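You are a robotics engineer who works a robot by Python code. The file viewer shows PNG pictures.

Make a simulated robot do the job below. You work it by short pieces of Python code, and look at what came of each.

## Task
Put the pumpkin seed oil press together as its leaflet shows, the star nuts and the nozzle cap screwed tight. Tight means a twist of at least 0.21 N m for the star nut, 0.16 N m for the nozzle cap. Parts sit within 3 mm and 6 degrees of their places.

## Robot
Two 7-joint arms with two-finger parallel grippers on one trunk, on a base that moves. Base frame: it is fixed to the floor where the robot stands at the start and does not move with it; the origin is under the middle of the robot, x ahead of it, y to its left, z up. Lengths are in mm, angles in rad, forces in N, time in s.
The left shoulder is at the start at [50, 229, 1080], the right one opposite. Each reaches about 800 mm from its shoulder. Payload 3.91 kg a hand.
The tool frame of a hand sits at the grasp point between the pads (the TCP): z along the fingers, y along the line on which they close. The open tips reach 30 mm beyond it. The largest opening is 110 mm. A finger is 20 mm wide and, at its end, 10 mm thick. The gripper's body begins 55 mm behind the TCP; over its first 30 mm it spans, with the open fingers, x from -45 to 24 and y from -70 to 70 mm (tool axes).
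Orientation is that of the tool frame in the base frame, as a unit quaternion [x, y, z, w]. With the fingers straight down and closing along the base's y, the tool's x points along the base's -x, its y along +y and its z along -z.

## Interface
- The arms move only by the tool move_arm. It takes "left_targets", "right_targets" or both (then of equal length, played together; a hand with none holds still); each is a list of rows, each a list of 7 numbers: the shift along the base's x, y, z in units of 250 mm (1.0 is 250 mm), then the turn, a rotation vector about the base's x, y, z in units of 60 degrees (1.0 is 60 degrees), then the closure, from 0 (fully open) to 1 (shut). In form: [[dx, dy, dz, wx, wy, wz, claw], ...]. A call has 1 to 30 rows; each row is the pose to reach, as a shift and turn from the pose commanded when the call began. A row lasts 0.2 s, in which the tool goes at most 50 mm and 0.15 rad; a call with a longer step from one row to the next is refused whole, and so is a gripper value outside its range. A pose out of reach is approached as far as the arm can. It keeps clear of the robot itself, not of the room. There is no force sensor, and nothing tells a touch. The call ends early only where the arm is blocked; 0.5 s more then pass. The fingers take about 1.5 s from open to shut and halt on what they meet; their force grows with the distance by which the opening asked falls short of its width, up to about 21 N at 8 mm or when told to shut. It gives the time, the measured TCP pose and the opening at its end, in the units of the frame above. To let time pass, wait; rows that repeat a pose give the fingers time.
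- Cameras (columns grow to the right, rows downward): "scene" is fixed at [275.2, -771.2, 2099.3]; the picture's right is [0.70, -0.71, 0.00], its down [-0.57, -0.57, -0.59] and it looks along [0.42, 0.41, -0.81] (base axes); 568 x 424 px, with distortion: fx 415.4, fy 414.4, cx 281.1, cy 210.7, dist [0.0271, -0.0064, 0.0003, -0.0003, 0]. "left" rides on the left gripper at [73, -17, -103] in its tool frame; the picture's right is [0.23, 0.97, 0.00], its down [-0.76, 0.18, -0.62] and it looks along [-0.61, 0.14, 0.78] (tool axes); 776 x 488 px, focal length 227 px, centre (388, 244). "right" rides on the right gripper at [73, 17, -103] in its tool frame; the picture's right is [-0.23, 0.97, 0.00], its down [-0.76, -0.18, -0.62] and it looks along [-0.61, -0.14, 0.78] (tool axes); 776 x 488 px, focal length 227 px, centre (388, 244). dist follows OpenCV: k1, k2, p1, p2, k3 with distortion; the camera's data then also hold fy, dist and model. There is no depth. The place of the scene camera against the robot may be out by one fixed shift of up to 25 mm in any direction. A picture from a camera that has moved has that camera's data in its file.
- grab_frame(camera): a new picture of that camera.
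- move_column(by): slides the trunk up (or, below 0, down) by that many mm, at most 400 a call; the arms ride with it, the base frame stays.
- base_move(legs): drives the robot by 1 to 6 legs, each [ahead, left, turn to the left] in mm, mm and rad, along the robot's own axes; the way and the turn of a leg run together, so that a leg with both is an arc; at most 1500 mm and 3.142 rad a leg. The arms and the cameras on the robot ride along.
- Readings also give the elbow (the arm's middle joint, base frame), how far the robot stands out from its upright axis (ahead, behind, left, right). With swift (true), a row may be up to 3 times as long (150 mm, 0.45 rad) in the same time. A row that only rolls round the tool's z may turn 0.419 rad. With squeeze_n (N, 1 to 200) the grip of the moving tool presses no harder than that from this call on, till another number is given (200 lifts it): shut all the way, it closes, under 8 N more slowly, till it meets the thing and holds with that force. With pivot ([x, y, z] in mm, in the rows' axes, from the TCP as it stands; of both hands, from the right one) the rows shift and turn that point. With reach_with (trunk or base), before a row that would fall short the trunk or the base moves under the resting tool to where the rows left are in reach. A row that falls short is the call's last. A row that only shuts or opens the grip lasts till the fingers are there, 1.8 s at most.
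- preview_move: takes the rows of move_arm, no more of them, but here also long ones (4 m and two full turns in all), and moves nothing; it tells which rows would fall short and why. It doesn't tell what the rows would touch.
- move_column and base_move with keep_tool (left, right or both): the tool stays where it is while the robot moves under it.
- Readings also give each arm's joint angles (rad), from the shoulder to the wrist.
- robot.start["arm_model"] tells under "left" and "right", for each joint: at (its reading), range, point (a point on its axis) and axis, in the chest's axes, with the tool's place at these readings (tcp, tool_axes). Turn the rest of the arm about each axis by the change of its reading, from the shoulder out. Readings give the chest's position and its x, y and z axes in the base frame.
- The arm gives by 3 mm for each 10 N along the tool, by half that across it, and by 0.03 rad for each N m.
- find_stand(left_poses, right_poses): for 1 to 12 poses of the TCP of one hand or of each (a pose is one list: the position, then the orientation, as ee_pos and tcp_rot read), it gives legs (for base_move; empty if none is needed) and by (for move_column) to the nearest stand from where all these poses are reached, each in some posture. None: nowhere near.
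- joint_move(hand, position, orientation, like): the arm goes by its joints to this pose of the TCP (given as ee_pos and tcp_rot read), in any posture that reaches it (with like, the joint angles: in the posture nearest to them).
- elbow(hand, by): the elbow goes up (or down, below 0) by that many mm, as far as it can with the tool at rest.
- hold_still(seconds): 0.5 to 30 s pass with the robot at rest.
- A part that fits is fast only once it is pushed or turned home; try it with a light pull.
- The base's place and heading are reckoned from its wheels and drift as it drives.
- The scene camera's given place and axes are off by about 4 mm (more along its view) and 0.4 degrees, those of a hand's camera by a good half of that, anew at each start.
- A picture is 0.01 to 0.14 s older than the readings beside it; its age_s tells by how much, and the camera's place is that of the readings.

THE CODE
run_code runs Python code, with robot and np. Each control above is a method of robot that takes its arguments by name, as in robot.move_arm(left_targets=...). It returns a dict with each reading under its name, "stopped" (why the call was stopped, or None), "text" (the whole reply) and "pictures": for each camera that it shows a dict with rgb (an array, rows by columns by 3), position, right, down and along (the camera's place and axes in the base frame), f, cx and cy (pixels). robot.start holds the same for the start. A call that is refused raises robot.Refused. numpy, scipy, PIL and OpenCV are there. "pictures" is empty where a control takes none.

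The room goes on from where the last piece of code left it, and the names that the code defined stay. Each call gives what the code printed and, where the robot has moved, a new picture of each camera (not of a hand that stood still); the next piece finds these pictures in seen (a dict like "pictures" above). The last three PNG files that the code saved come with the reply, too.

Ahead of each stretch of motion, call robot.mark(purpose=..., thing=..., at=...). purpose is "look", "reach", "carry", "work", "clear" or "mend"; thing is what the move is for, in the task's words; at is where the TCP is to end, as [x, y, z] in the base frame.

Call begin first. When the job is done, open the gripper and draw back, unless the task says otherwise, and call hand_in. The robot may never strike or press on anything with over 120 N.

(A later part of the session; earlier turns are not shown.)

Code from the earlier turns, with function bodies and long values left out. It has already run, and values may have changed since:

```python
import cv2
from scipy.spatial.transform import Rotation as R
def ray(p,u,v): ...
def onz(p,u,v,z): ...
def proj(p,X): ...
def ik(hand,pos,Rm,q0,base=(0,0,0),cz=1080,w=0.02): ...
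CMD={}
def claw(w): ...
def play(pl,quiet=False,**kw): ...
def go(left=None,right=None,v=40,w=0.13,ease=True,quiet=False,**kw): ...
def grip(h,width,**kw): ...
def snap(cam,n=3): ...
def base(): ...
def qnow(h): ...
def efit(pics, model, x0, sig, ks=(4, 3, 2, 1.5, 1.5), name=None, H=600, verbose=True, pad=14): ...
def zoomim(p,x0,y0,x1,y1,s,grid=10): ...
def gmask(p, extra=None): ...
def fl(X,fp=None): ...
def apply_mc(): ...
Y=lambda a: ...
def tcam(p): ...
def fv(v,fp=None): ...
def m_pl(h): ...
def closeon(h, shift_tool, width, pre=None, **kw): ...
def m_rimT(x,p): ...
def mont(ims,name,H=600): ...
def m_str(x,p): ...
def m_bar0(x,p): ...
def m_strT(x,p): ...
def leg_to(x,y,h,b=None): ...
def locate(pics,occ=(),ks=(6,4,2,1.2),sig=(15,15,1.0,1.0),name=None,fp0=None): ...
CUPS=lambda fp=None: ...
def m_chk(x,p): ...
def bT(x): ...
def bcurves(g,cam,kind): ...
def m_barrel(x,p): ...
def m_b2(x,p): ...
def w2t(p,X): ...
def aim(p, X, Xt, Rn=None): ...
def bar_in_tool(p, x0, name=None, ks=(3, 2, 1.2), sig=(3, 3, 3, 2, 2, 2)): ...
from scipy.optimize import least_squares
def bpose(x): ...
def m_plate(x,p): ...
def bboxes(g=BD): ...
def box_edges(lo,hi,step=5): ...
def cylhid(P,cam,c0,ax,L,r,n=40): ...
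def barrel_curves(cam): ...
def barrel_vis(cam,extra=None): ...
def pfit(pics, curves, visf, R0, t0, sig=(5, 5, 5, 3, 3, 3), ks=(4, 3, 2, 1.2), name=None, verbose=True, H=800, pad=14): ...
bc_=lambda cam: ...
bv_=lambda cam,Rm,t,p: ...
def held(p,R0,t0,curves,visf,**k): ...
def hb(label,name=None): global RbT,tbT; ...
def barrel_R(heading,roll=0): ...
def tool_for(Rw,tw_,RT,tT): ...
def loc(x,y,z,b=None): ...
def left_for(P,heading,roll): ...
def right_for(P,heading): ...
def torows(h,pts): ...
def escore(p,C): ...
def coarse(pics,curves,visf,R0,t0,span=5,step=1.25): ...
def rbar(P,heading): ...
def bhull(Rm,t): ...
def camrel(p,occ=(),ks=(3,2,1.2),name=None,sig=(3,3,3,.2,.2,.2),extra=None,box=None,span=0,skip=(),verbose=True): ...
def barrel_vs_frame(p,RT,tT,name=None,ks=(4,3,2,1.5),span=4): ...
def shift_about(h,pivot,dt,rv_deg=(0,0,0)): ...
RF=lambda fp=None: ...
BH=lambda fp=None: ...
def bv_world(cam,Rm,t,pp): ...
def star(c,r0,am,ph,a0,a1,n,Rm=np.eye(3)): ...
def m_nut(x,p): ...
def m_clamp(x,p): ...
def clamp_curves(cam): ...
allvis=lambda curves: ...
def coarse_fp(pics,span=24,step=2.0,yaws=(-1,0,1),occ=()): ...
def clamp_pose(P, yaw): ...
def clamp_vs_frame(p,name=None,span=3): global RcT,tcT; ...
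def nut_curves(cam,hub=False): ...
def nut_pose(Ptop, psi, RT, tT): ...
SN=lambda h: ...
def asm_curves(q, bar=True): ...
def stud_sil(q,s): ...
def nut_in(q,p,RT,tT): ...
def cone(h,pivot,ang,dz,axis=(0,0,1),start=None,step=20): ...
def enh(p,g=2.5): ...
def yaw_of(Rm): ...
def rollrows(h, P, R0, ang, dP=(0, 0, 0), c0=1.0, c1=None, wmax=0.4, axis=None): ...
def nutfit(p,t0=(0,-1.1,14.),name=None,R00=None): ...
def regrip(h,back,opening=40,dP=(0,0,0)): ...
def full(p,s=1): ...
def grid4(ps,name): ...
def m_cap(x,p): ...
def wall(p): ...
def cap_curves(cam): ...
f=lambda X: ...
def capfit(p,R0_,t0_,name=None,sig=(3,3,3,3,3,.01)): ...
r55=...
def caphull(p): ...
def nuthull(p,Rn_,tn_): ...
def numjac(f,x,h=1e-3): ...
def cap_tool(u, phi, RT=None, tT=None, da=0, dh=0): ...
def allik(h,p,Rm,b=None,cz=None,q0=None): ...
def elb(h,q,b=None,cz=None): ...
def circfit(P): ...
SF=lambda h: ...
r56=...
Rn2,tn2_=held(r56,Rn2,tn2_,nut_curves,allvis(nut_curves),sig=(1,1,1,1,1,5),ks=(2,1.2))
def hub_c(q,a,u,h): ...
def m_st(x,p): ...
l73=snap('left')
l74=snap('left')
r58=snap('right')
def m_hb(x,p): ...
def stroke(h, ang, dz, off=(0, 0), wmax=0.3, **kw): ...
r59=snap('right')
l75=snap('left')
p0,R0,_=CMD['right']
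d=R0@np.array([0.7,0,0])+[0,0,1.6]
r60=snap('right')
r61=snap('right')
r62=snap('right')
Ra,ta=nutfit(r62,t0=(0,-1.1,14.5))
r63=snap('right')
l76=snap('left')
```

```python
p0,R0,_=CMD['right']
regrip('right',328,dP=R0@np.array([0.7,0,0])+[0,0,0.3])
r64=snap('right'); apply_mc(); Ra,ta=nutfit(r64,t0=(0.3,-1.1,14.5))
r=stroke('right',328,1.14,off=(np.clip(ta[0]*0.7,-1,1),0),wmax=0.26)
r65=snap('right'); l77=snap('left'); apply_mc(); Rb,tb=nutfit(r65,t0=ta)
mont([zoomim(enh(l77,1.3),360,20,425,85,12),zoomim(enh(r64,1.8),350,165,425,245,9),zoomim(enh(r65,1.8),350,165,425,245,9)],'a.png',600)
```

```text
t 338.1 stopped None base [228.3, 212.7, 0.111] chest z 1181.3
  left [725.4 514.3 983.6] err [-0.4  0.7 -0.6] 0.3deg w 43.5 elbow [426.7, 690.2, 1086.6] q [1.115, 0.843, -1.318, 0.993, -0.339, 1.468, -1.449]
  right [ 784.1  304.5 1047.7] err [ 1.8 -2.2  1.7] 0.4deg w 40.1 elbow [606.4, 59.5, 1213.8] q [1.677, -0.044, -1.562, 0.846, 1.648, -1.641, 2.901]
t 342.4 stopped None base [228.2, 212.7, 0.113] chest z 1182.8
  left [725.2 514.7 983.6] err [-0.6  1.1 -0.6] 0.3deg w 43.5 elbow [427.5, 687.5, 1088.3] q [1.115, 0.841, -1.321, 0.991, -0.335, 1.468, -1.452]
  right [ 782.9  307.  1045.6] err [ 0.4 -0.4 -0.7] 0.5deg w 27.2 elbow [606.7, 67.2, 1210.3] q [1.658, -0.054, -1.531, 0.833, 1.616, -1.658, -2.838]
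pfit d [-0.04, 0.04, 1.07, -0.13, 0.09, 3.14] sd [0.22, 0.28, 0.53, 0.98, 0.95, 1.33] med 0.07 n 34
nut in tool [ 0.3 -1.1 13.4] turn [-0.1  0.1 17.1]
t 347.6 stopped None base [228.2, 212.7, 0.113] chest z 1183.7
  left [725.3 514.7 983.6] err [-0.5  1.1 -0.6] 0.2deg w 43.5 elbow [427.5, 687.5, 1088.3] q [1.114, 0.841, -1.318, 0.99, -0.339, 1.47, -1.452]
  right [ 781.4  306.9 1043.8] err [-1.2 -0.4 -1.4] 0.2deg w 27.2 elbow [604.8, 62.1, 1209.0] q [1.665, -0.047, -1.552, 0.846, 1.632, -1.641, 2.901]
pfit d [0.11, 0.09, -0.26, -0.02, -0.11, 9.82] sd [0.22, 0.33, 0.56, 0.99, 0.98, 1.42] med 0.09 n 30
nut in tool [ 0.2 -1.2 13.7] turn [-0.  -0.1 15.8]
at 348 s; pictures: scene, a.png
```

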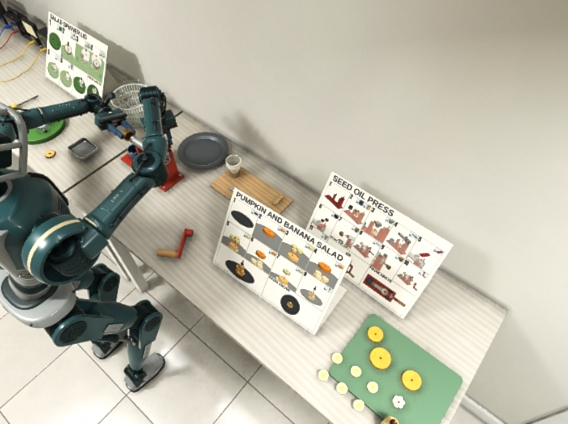

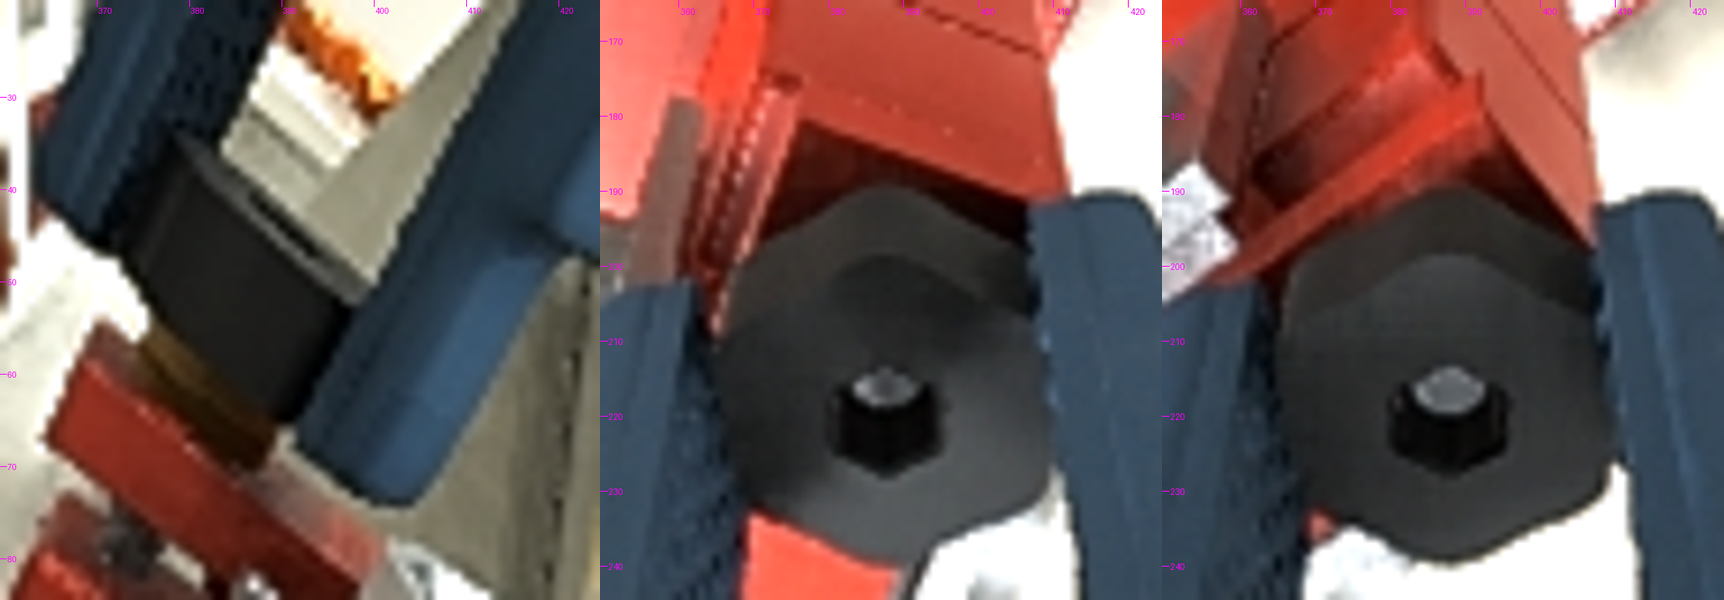

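```python
regrip('right',300,dP=(-0.5,0,0.8))
r66=snap('right'); apply_mc(); Ra,ta=nutfit(r66,t0=(0.3,-1.1,14.5))
r=stroke('right',85,0.2,off=(np.clip(ta[0]*0.7,-1,1),0),wmax=0.16)
r67=snap('right'); l78=snap('left'); apply_mc(); Rb,tb=nutfit(r67,t0=ta)
mont([zoomim(enh(l78,1.3),360,20,455,115,8),zoomim(enh(r66,1.8),350,165,425,245,9),zoomim(enh(r67,1.8),350,165,425,245,9)],'a.png',600)
```

```text
t 348.3 stopped None base [228.3, 212.7, 0.111] chest z 1183.7
  left [725.4 514.5 983.5] err [-0.4  0.9 -0.7] 0.2deg w 43.5 elbow [427.5, 687.5, 1088.3] q [1.114, 0.841, -1.318, 0.99, -0.339, 1.47, -1.452]
  right [ 782.1  306.1 1046.4] err [-0.5 -1.2  1.2] 0.3deg w 40.4 elbow [604.8, 62.1, 1209.0] q [1.667, -0.047, -1.552, 0.841, 1.632, -1.642, 2.899]
t 352.1 stopped None base [228.2, 212.7, 0.113] chest z 1178.8
  left [725.4 514.6 983.5] err [-0.4  1.  -0.7] 0.2deg w 43.5 elbow [425.2, 684.8, 1087.9] q [1.119, 0.846, -1.318, 1.0, -0.337, 1.466, -1.443]
  right [ 781.6  307.2 1046.1] err [-0.5 -0.1  0.1] 0.2deg w 27.3 elbow [604.4, 63.0, 1207.4] q [1.653, -0.051, -1.501, 0.841, 1.592, -1.674, -2.337]
pfit d [-0.24, -0.67, -0.44, -0.04, 0.06, -0.98] sd [0.22, 0.26, 0.49, 0.98, 0.98, 1.21] med 0.09 n 36
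nut in tool [ 1.  -1.1 14.9] turn [-0.   0.1 17. ]
t 354.6 stopped None base [228.2, 212.7, 0.111] chest z 1181.5
  left [725.  514.4 984. ] err [-0.8  0.8 -0.2] 0.2deg w 43.5 elbow [423.3, 688.4, 1085.5] q [1.112, 0.84, -1.316, 0.99, -0.34, 1.47, -1.452]
  right [ 781.8  307.4 1045.8] err [-0.8 -0.8  0. ] 0.4deg w 27.5 elbow [608.0, 64.2, 1213.8] q [1.66, -0.051, -1.539, 0.838, 1.621, -1.649, -0.86]
pfit d [0.1, 0.18, -0.29, -0.17, 0.4, 2.79] sd [0.21, 0.29, 0.51, 0.95, 0.9, 1.38] med 0.12 n 36
nut in tool [ 0.8 -1.1 15.2] turn [-0.2  0.4 16.8]
at 355 s; pictures: scene, right, a.png
```

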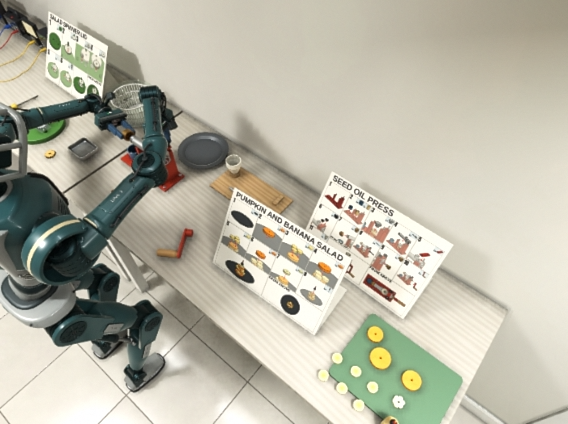

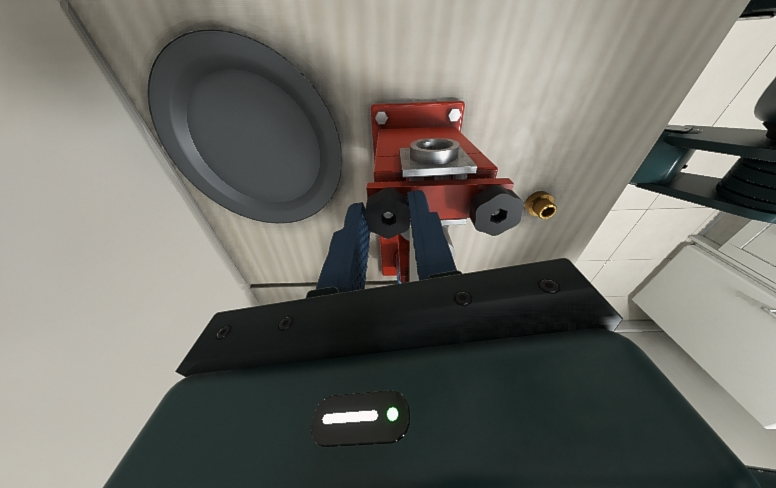

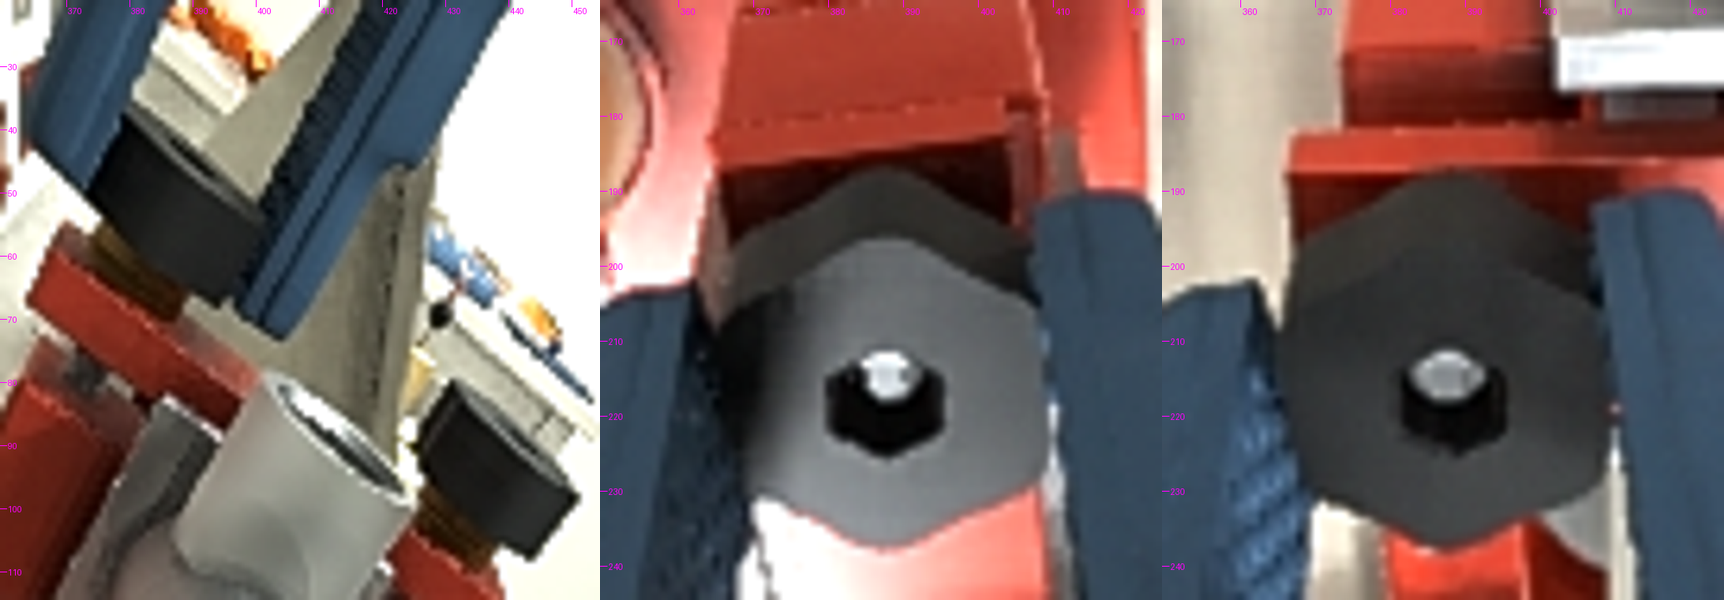

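```python
r=stroke('right',100,0.2,off=(0.5,0),wmax=0.16)
r68=snap('right'); l79=snap('left'); apply_mc(); Rb,tb=nutfit(r68,t0=ta)
mont([zoomim(enh(l79,1.3),360,20,455,115,8),zoomim(enh(r67,1.8),350,165,425,245,9),zoomim(enh(r68,1.8),350,165,425,245,9)],'a.png',600)
```

```text
t 357.6 stopped None base [228.2, 212.7, 0.111] chest z 1184.1
  left [725.  514.4 983.9] err [-0.8  0.8 -0.3] 0.2deg w 43.5 elbow [427.5, 686.2, 1087.4] q [1.103, 0.838, -1.304, 0.986, -0.347, 1.471, -1.45]
  right [ 781.7  306.6 1045.8] err [-1.6 -1.1  0.2] 0.4deg w 27.5 elbow [606.9, 64.3, 1211.1] q [1.66, -0.049, -1.545, 0.838, 1.628, -1.644, 0.885]
pfit d [0.23, 0.46, -0.79, 0.28, -0.11, -1.31] sd [0.2, 0.26, 0.47, 0.89, 0.91, 1.21] med 0.10 n 43
nut in tool [ 0.5 -1.2 15.7] turn [ 0.3 -0.1 16.7]
at 358 s; pictures: scene, right, a.png
```

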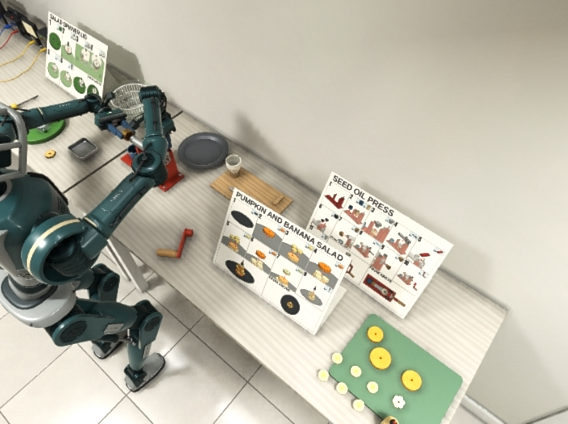

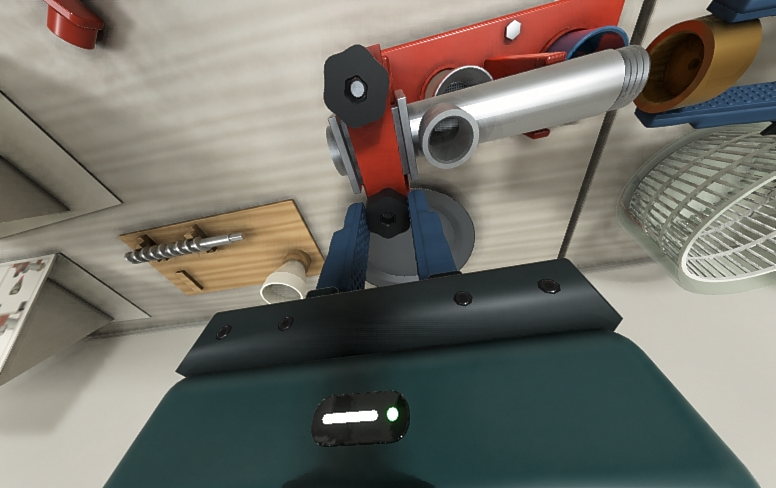

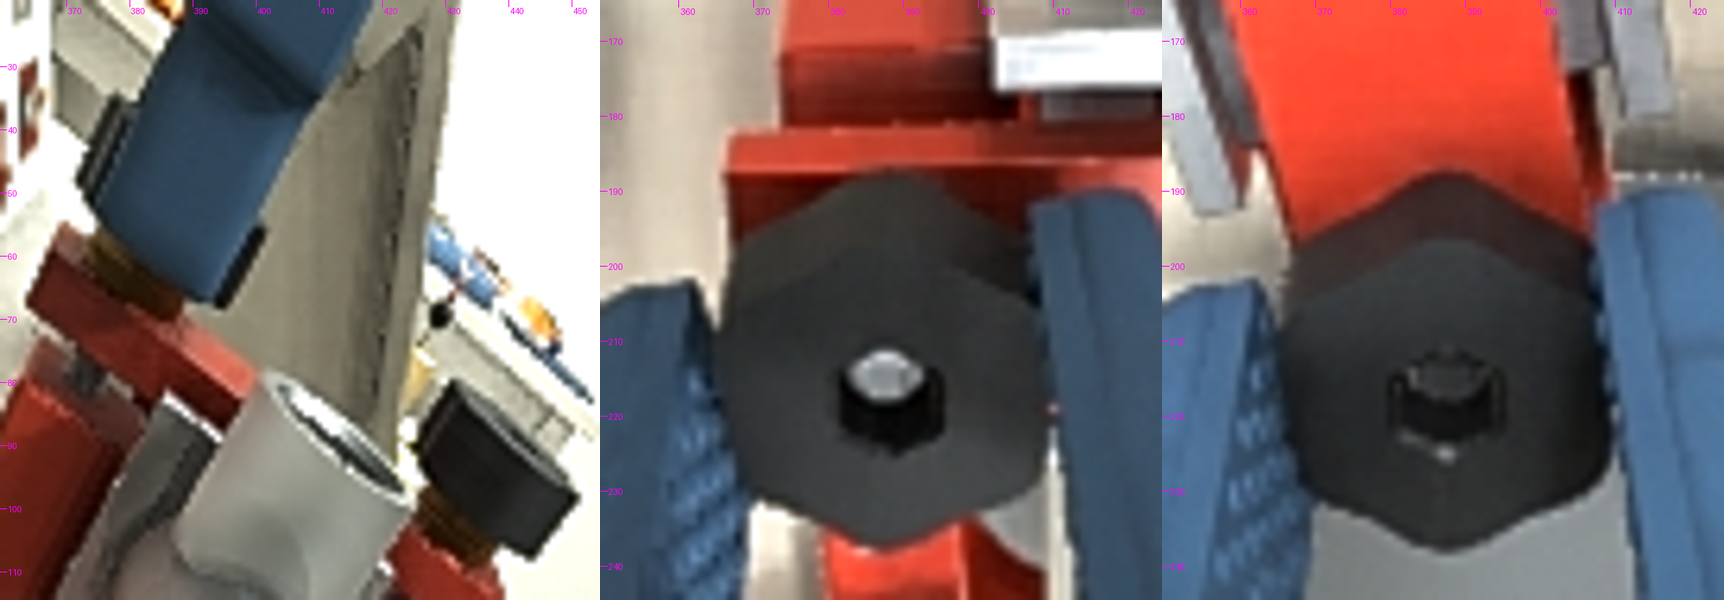

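```python
r=stroke('right',105,0.2,off=(0.3,0),wmax=0.16)
r69=snap('right'); l80=snap('left'); apply_mc(); Rb,tb=nutfit(r69,t0=tb)
mont([zoomim(enh(l80,1.3),360,20,455,115,8),zoomim(enh(r68,1.8),350,165,425,245,9),zoomim(enh(r69,1.8),350,165,425,245,9)],'a.png',600)
```

```text
t 360.5 stopped None base [228.2, 212.7, 0.111] chest z 1182.4
  left [725.1 514.3 983.7] err [-0.7  0.7 -0.5] 0.2deg w 43.5 elbow [425.0, 685.5, 1090.9] q [1.117, 0.841, -1.325, 0.991, -0.333, 1.468, -1.454]
  right [ 781.1  305.9 1047.1] err [-1.8 -1.5  1.7] 0.4deg w 27.6 elbow [606.9, 64.4, 1217.3] q [1.691, -0.049, -1.604, 0.845, 1.684, -1.623, 2.714]
pfit d [0.12, -0.94, 0.27, -0.06, 0.02, 0.85] sd [0.18, 0.3, 0.52, 0.97, 0.98, 1.38] med 0.13 n 37
nut in tool [ 1.4 -1.1 15.5] turn [-0.1  0.  -9.2]
at 361 s; pictures: scene, right, a.png
```

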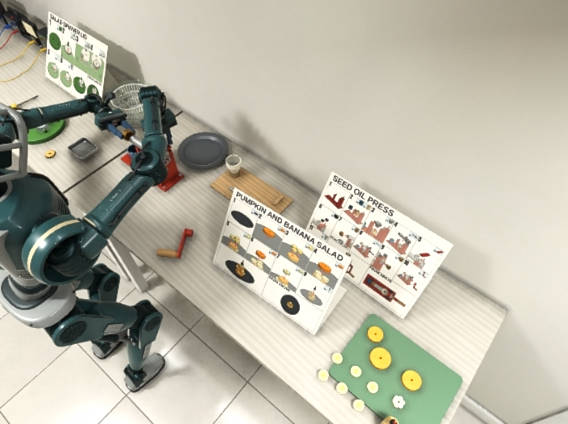

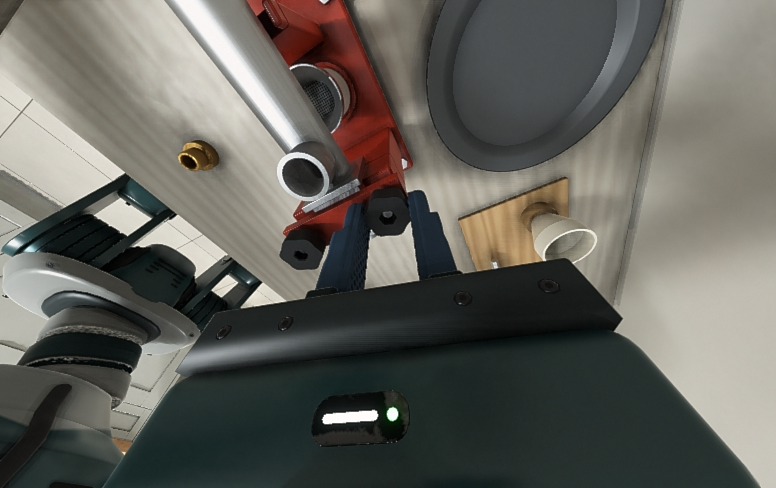

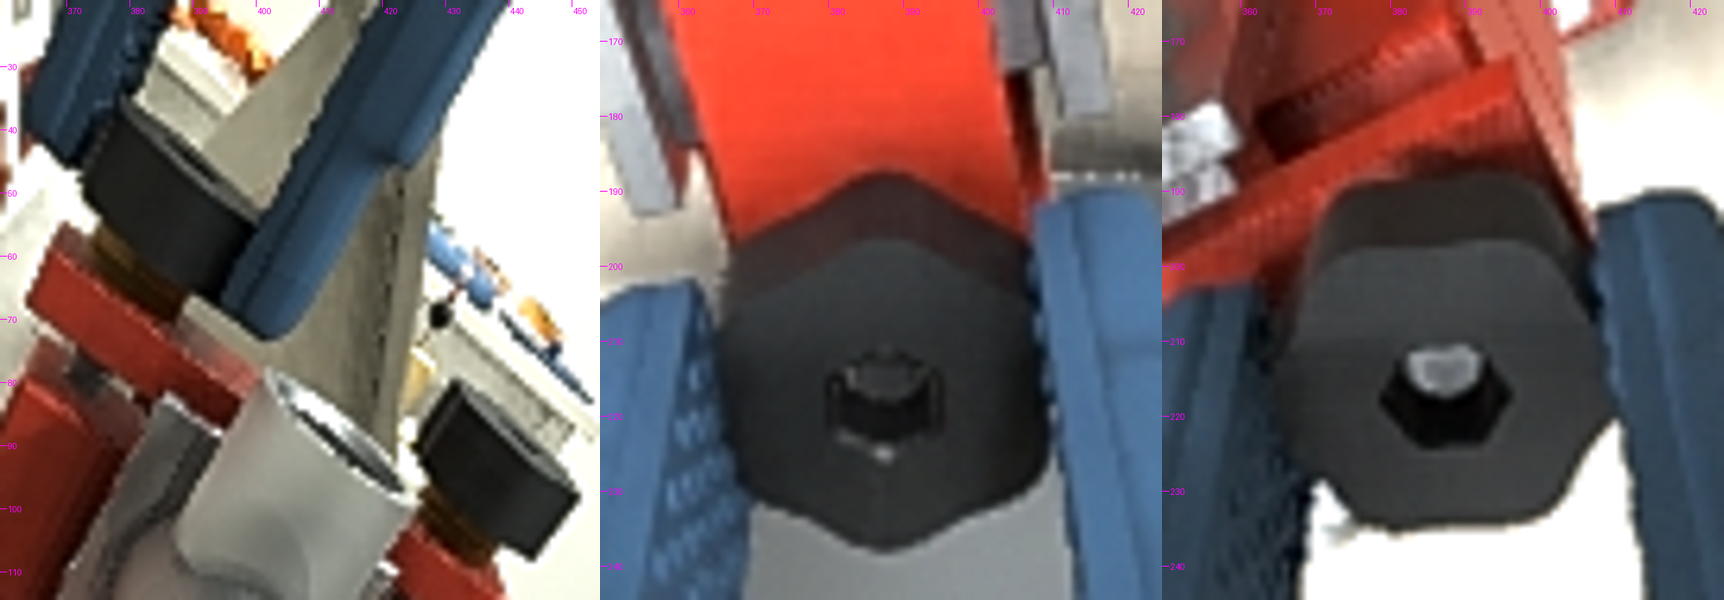

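```python
def relrot(pa,pb,mask=None):
    # small motion of the camera between two pictures, from tracked features (rotation only + shift at a mean depth)
    ga=cv2.cvtColor(np.clip(pa['rgb'],0,255).astype(np.uint8),cv2.COLOR_RGB2GRAY); gb=cv2.cvtColor(np.clip(pb['rgb'],0,255).astype(np.uint8),cv2.COLOR_RGB2GRAY)
    q=dict(pa); q['w']=70; gmask(q); m=~q['mask']; q['w']=28; gmask(q); m&=~q['mask']; q['w']=48; gmask(q); m&=~q['mask']
    pts=cv2.goodFeaturesToTrack(ga,300,0.01,6,mask=m.astype(np.uint8)*255)
    p2,st,_=cv2.calcOpticalFlowPyrLK(ga,gb,pts,None,winSize=(13,13),maxLevel=2)
    A=pts[st[:,0]==1,0]; B=p2[st[:,0]==1,0]
    def dep(u,v):
        d=ray(pa,u,v); d=d[1] if isinstance(d,tuple) else d
        return d
    X=[]
    for u,v in A:
        P=onz(pa,u,v,870)
        if not (P is not None and np.dot(P-pa['position'],pa['along'])>0 and P[0]+0.1*P[1]>470 and np.linalg.norm(P-pa['position'])<900):
            d=dep(u,v); P=pa['position']+d/np.linalg.norm(d)*900
        elif abs(fl(P)[0])<130 and -60<fl(P)[1]<260: P=np.full(3,np.nan)
        X.append(P)
    X=np.array(X); ok=~np.isnan(X[:,0]); X=X[ok]; B=B[ok]
    def f(x):
        Rr=R.from_rotvec(np.radians(x[3:])).as_matrix(); Xn=(X-pa['tp']-x[:3])@Rr+pa['tp']
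        return np.r_[(proj(pa,Xn)-B).ravel(),x[:3]*0.2]
    s=least_squares(f,np.zeros(6),loss='soft_l1',f_scale=0.2)
    print('hand moved',np.round(s.x[:3],2),'turned (deg, tool axes)',np.round(pa['tR'].T@s.x[3:],2).tolist(),'n',len(X),'med %.2f'%np.median(np.abs(s.fun)))
    return pa['tR'].T@s.x[3:]
pa=snap('right')
robot.mark(purpose='clear',thing='star nut',at=[float(x) for x in CMD['right'][0]+[0,0,24]])
grip('right',42)
pb=snap('right'); apply_mc()
rv=relrot(pa,pb); print('twist held about %.2f N m'%(np.radians(rv[2])/0.03))
```

```text
t 361.1 stopped None base [228.3, 212.7, 0.111] chest z 1182.4
  left [725.4 514.5 983.7] err [-0.4  0.9 -0.5] 0.2deg w 43.5 elbow [425.0, 685.5, 1090.9] q [1.117, 0.841, -1.325, 0.991, -0.333, 1.468, -1.454]
  right [ 782.6  306.2 1045.2] err [-0.3 -1.2 -0.2] 0.4deg w 41.7 elbow [602.6, 68.5, 1217.7] q [1.691, -0.052, -1.604, 0.836, 1.684, -1.623, 2.723]
hand moved [ 1.2  0.7 -0.1] turned (deg, tool axes) [-0.01, -0.02, 0.75] n 221 med 0.19
twist held about 0.44 N m
at 361 s; pictures: scene, right
```

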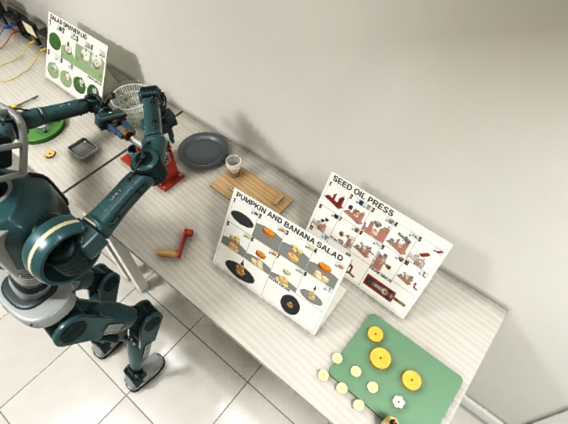

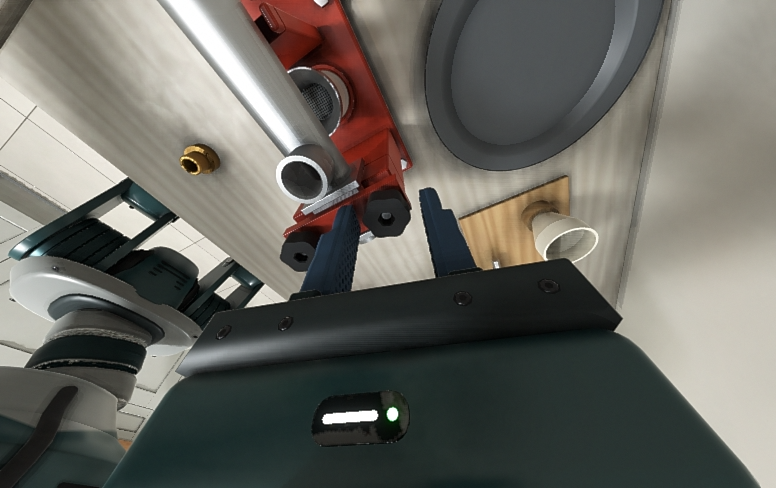

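```python
p0,R0,c0=CMD['right']; ps0=yaw_of(R0); print(ps0)
PN=np.array([782.0,307.2,1045.6])-fv([68,0,0])
for a in (215,222,228):
    print(a,np.round(ik('right',PN,Y(a),np.r_[qnow('right')[:6],-2.8],base(),1182)[0],2).tolist())
```

```text
-97.99999999999996
215 [1.71, 0.08, -1.59, 1.25, 1.7, -1.6, -2.47]
222 [1.7, 0.08, -1.59, 1.25, 1.7, -1.6, -2.59]
228 [1.7, 0.08, -1.59, 1.25, 1.7, -1.61, -2.7]
at 361 s; pictures: none, as the robot has not moved
```

```python
robot.mark(purpose='reach',thing='star nut',at=[float(x) for x in PN])
c=claw(42)
rr=rollrows('right',p0,R0,-(234+98),c0=c,wmax=0.36)
N=len(rr); pts=[]
for i,(P,Rm,cc) in enumerate(rr):
    s=(i+1)/N
    t=np.clip((s-0.22)/0.56,0,1); t=t*t*(3-2*t)
    up=np.clip(s/0.22,0,1); dn=np.clip((s-0.78)/0.22,0,1); hgt=27*(up*up*(3-2*up)-dn*dn*(3-2*dn))
    pts.append((p0*(1-t)+PN*t+[0,0,hgt],Rm,cc))
print(N)
r=play({'right':pts},swift=True)
r70=snap('right'); apply_mc(); Ra,ta=nutfit(r70,t0=(0,-1.1,14.5),name='a.png')
```

```text
18
t 365.2 stopped None base [228.2, 212.7, 0.111] chest z 1187.7
  left [725.6 514.2 983.4] err [-0.2  0.6 -0.8] 0.2deg w 43.5 elbow [427.1, 685.0, 1091.5] q [1.11, 0.834, -1.326, 0.977, -0.333, 1.471, -1.464]
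  right [ 714.1  299.4 1046.3] err [-0.3 -0.8  0.7] 0.3deg w 41.7 elbow [613.8, 17.5, 1202.7] q [1.606, 0.101, -1.463, 1.281, 1.573, -1.689, -2.784]
pfit d [0.31, -1.18, 0.27, -0.19, 0.0, 9.25] sd [0.24, 0.3, 0.48, 0.95, 0.98, 1.27] med 0.07 n 36
nut in tool [ 1.1 -1.6 14.2] turn [-0.2 -0.  19.2]
at 365 s; pictures: scene, right, a.png
```

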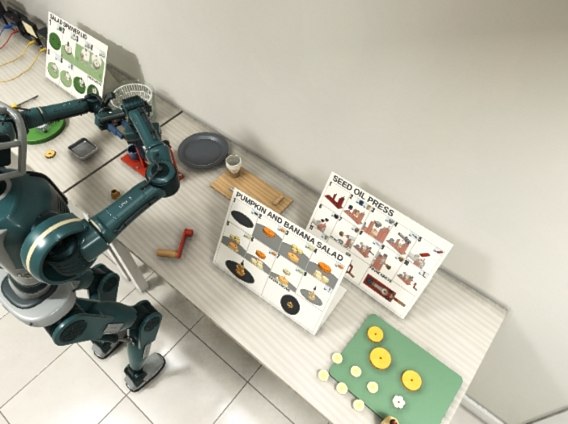

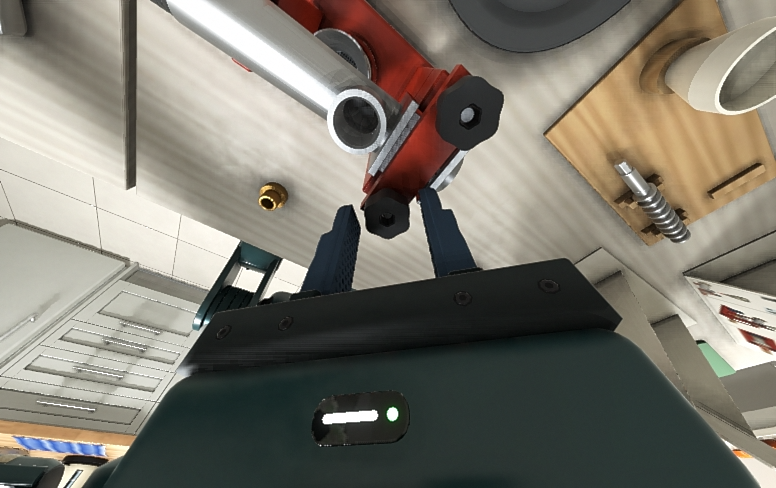

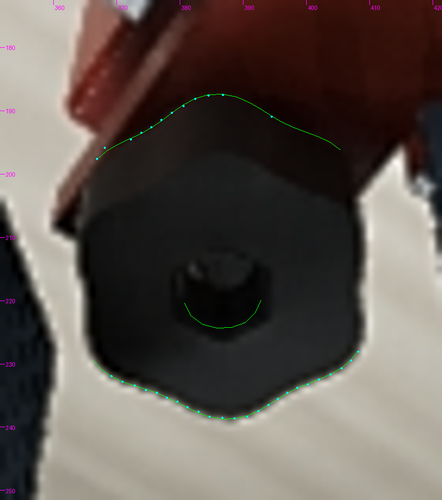

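```python
robot.mark(purpose='work',thing='star nut',at=[float(x) for x in PN])
closeon('right',[0.9,-0.5,0],0)
r71=snap('right'); apply_mc(); Ra,ta=nutfit(r71,t0=(0.2,-1.1,14.2))
r=stroke('right',230,0.8,off=(np.clip(ta[0]*0.7,-1,1),0),wmax=0.22)
r72=snap('right'); l81=snap('left'); apply_mc(); Rb,tb=nutfit(r72,t0=ta)
mont([zoomim(enh(l81,1.3),360,20,465,125,8),zoomim(enh(r71,1.8),350,165,425,245,9),zoomim(enh(r72,1.8),350,165,425,245,9)],'a.png',600)
```

```text
t 366.4 stopped None base [228.2, 212.7, 0.113] chest z 1187.6
  left [725.7 514.5 983.5] err [-0.1  0.9 -0.7] 0.2deg w 43.5 elbow [425.2, 685.9, 1094.4] q [1.11, 0.834, -1.326, 0.979, -0.333, 1.471, -1.464]
  right [ 714.4  301.2 1045.2] err [-0.1 -0.  -0.4] 0.1deg w 27.5 elbow [612.1, 19.6, 1204.4] q [1.607, 0.096, -1.463, 1.276, 1.571, -1.689, -2.786]
pfit d [0.11, 0.49, -0.7, -0.09, 0.05, 9.52] sd [0.3, 0.35, 0.58, 0.98, 0.99, 1.45] med 0.10 n 28
nut in tool [-0.3 -1.1 14.9] turn [-0.1  0.  19.5]
t 370.7 stopped None base [228.2, 212.7, 0.113] chest z 1187.6
  left [725.5 514.5 983.6] err [-0.3  0.9 -0.6] 0.2deg w 43.5 elbow [425.2, 685.9, 1094.4] q [1.11, 0.834, -1.326, 0.979, -0.333, 1.471, -1.464]
  right [ 713.6  299.9 1044.6] err [-0.5 -1.1 -0.2] 0.4deg w 27.8 elbow [616.0, 22.7, 1166.9] q [1.487, 0.077, -1.286, 1.279, 1.41, -1.81, 1.213]
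pfit d [0.25, -0.83, 0.33, 0.14, -0.43, -2.04] sd [0.17, 0.32, 0.51, 0.88, 0.93, 1.39] med 0.14 n 43
nut in tool [ 0.6 -1.  14.6] turn [  0.1  -0.5 -24. ]
at 371 s; pictures: scene, right, a.png
```

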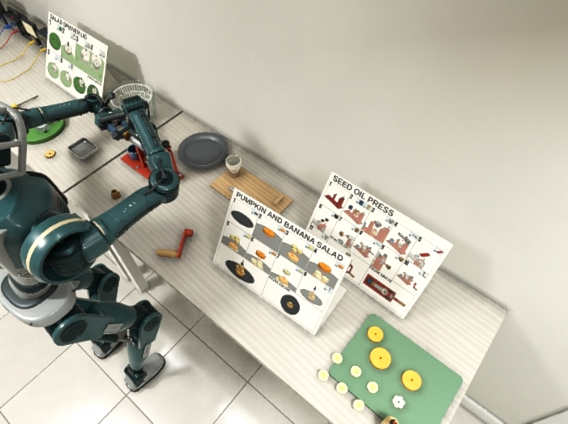

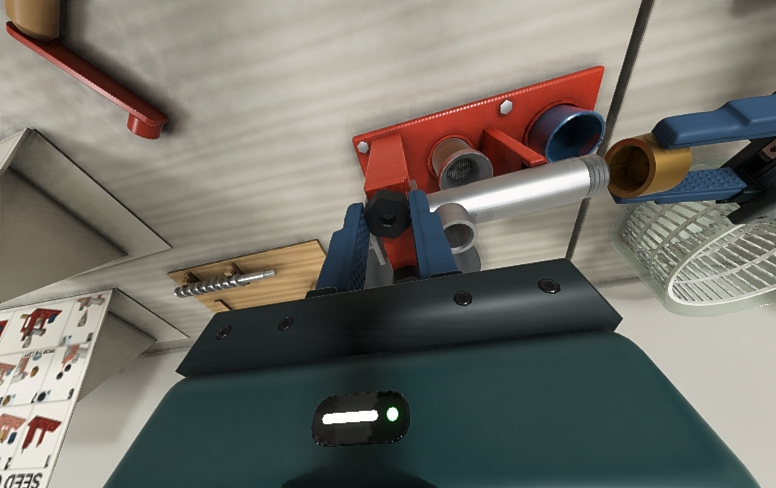

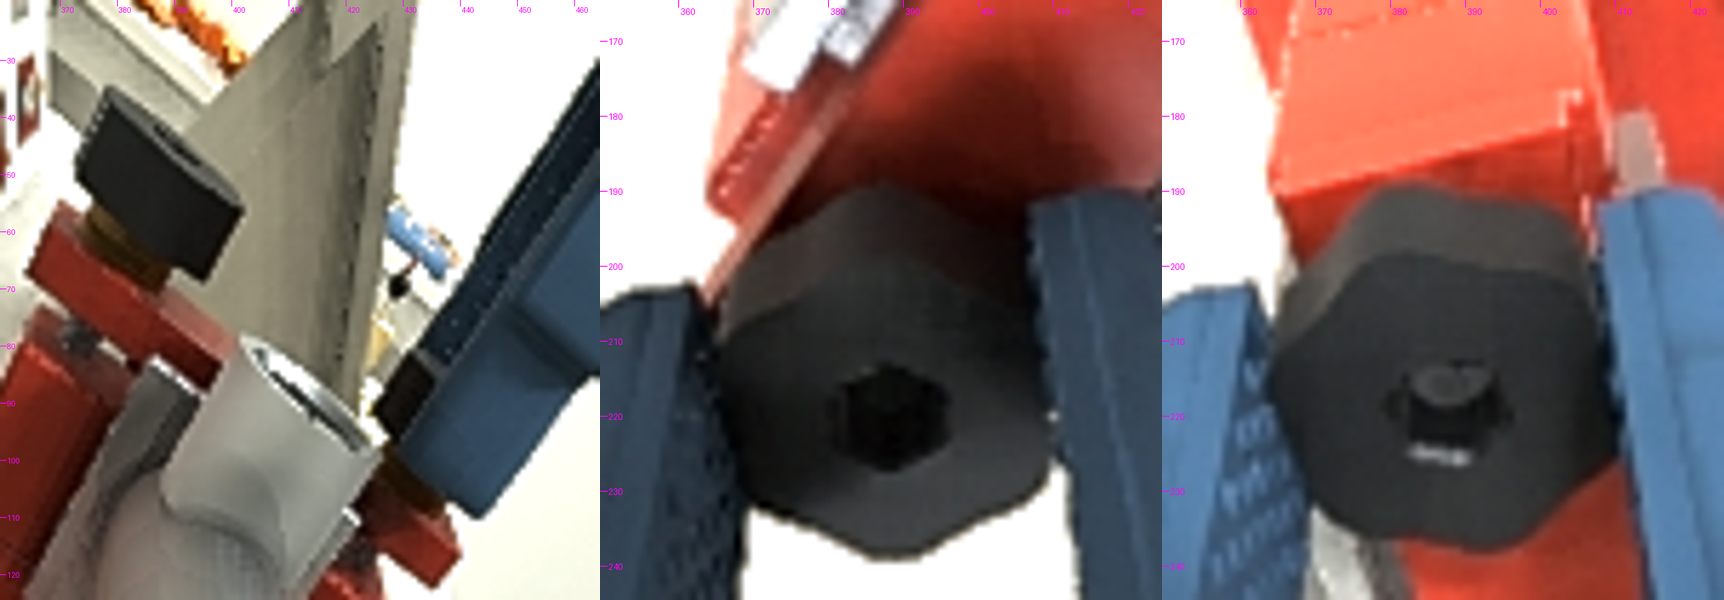

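```python
pa=snap('right')
robot.mark(purpose='clear',thing='star nut',at=[float(x) for x in CMD['right'][0]+[0,0,60]])
grip('right',42)
pb=snap('right'); apply_mc()
rv=relrot(pa,pb); print('twist held about %.2f N m'%(np.radians(rv[2])/0.03))
r73=pb
```

```text
t 371.5 stopped None base [228.2, 212.7, 0.111] chest z 1187.6
  left [725.6 514.2 983.6] err [-0.2  0.6 -0.6] 0.2deg w 43.5 elbow [427.3, 685.9, 1092.7] q [1.11, 0.834, -1.326, 0.979, -0.333, 1.471, -1.464]
  right [ 713.8  298.6 1045.6] err [-0.3 -2.4  0.8] 0.2deg w 41.8 elbow [612.0, 24.0, 1164.4] q [1.487, 0.08, -1.285, 1.283, 1.408, -1.81, 1.22]
hand moved [ 0.3 -0.9 -0.3] turned (deg, tool axes) [-0.01, 0.01, 0.45] n 248 med 0.09
twist held about 0.26 N m
at 372 s; pictures: scene, right
```

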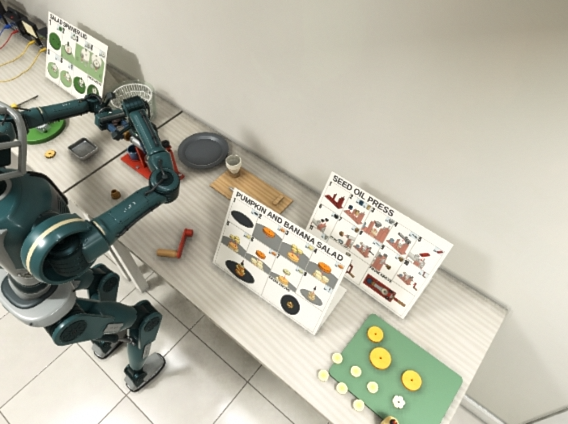

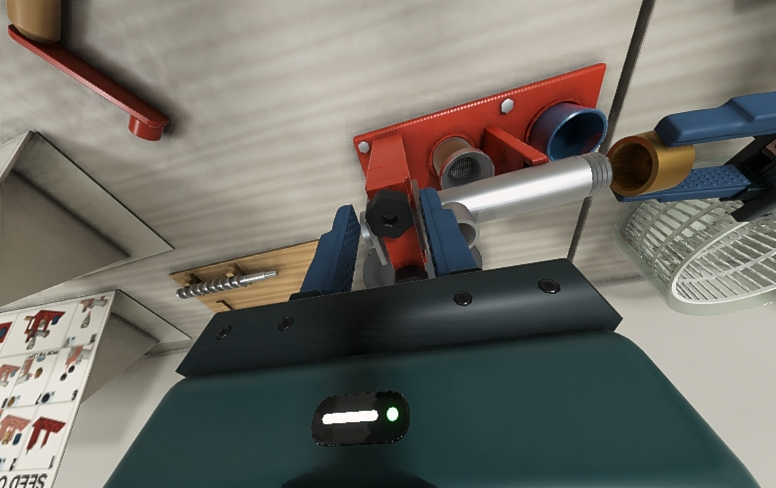

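```python
p0,R0,_=CMD['right']
robot.mark(purpose='work',thing='star nut',at=[float(x) for x in p0])
closeon('right',R0.T@np.array([-0.3,0.9,0.3]),0)
r74=snap('right'); apply_mc(); Ra,ta=nutfit(r74,t0=(0.2,-1.1,14.5))
r=stroke('right',35,0.0,wmax=0.1)
r75=snap('right'); apply_mc(); Rb,tb=nutfit(r75,t0=ta)
robot.mark(purpose='clear',thing='star nut',at=[float(x) for x in CMD['right'][0]+[0,0,60]])
grip('right',42)
r76=snap('right'); l82=snap('left'); apply_mc()
rv=relrot(r75,r76); print('twist held about %.2f N m'%(np.radians(rv[2])/0.03))
mont([zoomim(enh(r74,1.8),350,165,425,245,9),zoomim(enh(r75,1.8),350,165,425,245,9)],'a.png',600)
```

```text
t 372.4 stopped None base [228.2, 212.7, 0.111] chest z 1187.6
  left [725.5 514.2 983.7] err [-0.3  0.6 -0.5] 0.2deg w 43.5 elbow [427.3, 687.3, 1090.4] q [1.11, 0.834, -1.326, 0.979, -0.333, 1.471, -1.464]
  right [ 712.6  300.3 1045.4] err [-1.2 -1.6  0.3] 0.2deg w 27.7 elbow [614.9, 25.2, 1167.4] q [1.487, 0.077, -1.286, 1.283, 1.408, -1.812, 1.222]
pfit d [-0.13, 0.32, 0.17, 0.17, -0.25, -1.42] sd [0.17, 0.32, 0.5, 0.88, 0.94, 1.31] med 0.10 n 41
nut in tool [-0.1 -1.1 14.3] turn [  0.1  -0.3 -23.4]
t 374.3 stopped None base [228.2, 212.7, 0.111] chest z 1187.6
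  left [725.6 514.3 983.6] err [-0.2  0.7 -0.6] 0.2deg w 43.5 elbow [427.3, 687.3, 1090.4] q [1.11, 0.834, -1.326, 0.979, -0.333, 1.471, -1.464]
  right [ 712.6  300.7 1045.6] err [-1.2 -1.2  0.5] 0.3deg w 28.3 elbow [611.0, 24.5, 1160.0] q [1.459, 0.066, -1.244, 1.283, 1.367, -1.841, 1.824]
pfit d [0.1, -0.28, 0.25, 0.04, 0.01, 3.8] sd [0.17, 0.45, 0.74, 0.78, 0.74, 1.01] med 0.22 n 42
nut in tool [ 0.1 -1.2 14.1] turn [0.  0.  1.8]
t 374.8 stopped None base [228.2, 212.7, 0.111] chest z 1187.6
  left [725.6 514.2 983.6] err [-0.2  0.6 -0.6] 0.2deg w 43.5 elbow [427.6, 687.4, 1089.3] q [1.11, 0.834, -1.326, 0.979, -0.333, 1.471, -1.464]
  right [ 712.8  300.8 1045.5] err [-1.  -1.1  0.4] 0.1deg w 42.1 elbow [612.2, 25.2, 1158.0] q [1.459, 0.066, -1.244, 1.281, 1.367, -1.841, 1.824]
hand moved [ 0.3  0.1 -0.1] turned (deg, tool axes) [0.02, 0.02, 0.12] n 219 med 0.14
twist held about 0.07 N m
at 375 s; pictures: scene, right, a.png
```

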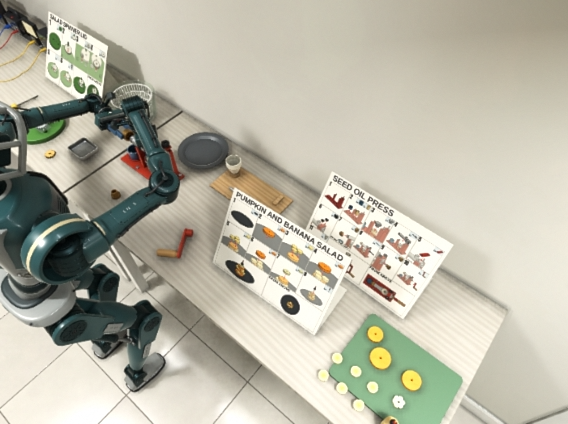

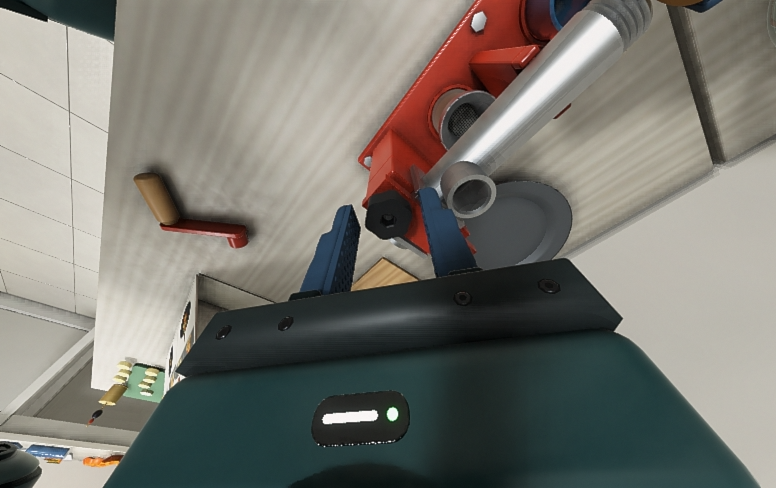

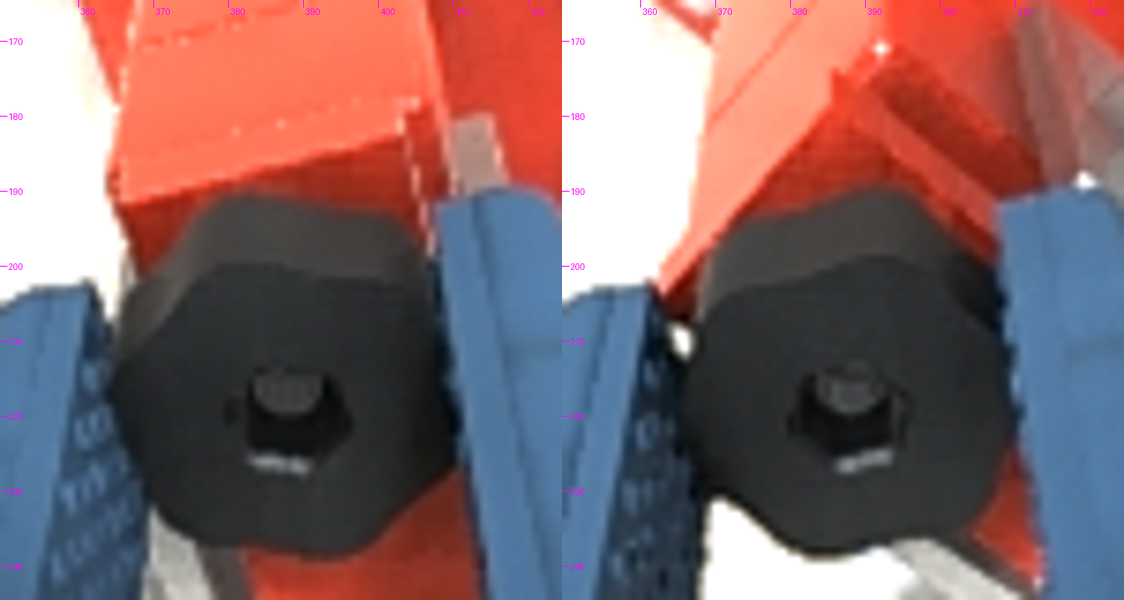

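```python
ps=[r70,r69,r63,r67,r56,r55]
ims=[]
for p in ps:
    u,v=proj(p,np.array([[556,376,865.]]))[0]; ims.append(zoomim(p,int(u-28),int(v-26),int(u+28),int(v+26),6))
mont(ims,'a.png',312)
mont([zoomim(r73,570,120,720,215,6),zoomim(r68,600,5,776,135,5)],'b.png',570)
```

```text
at 375 s; pictures: a.png, b.png
```

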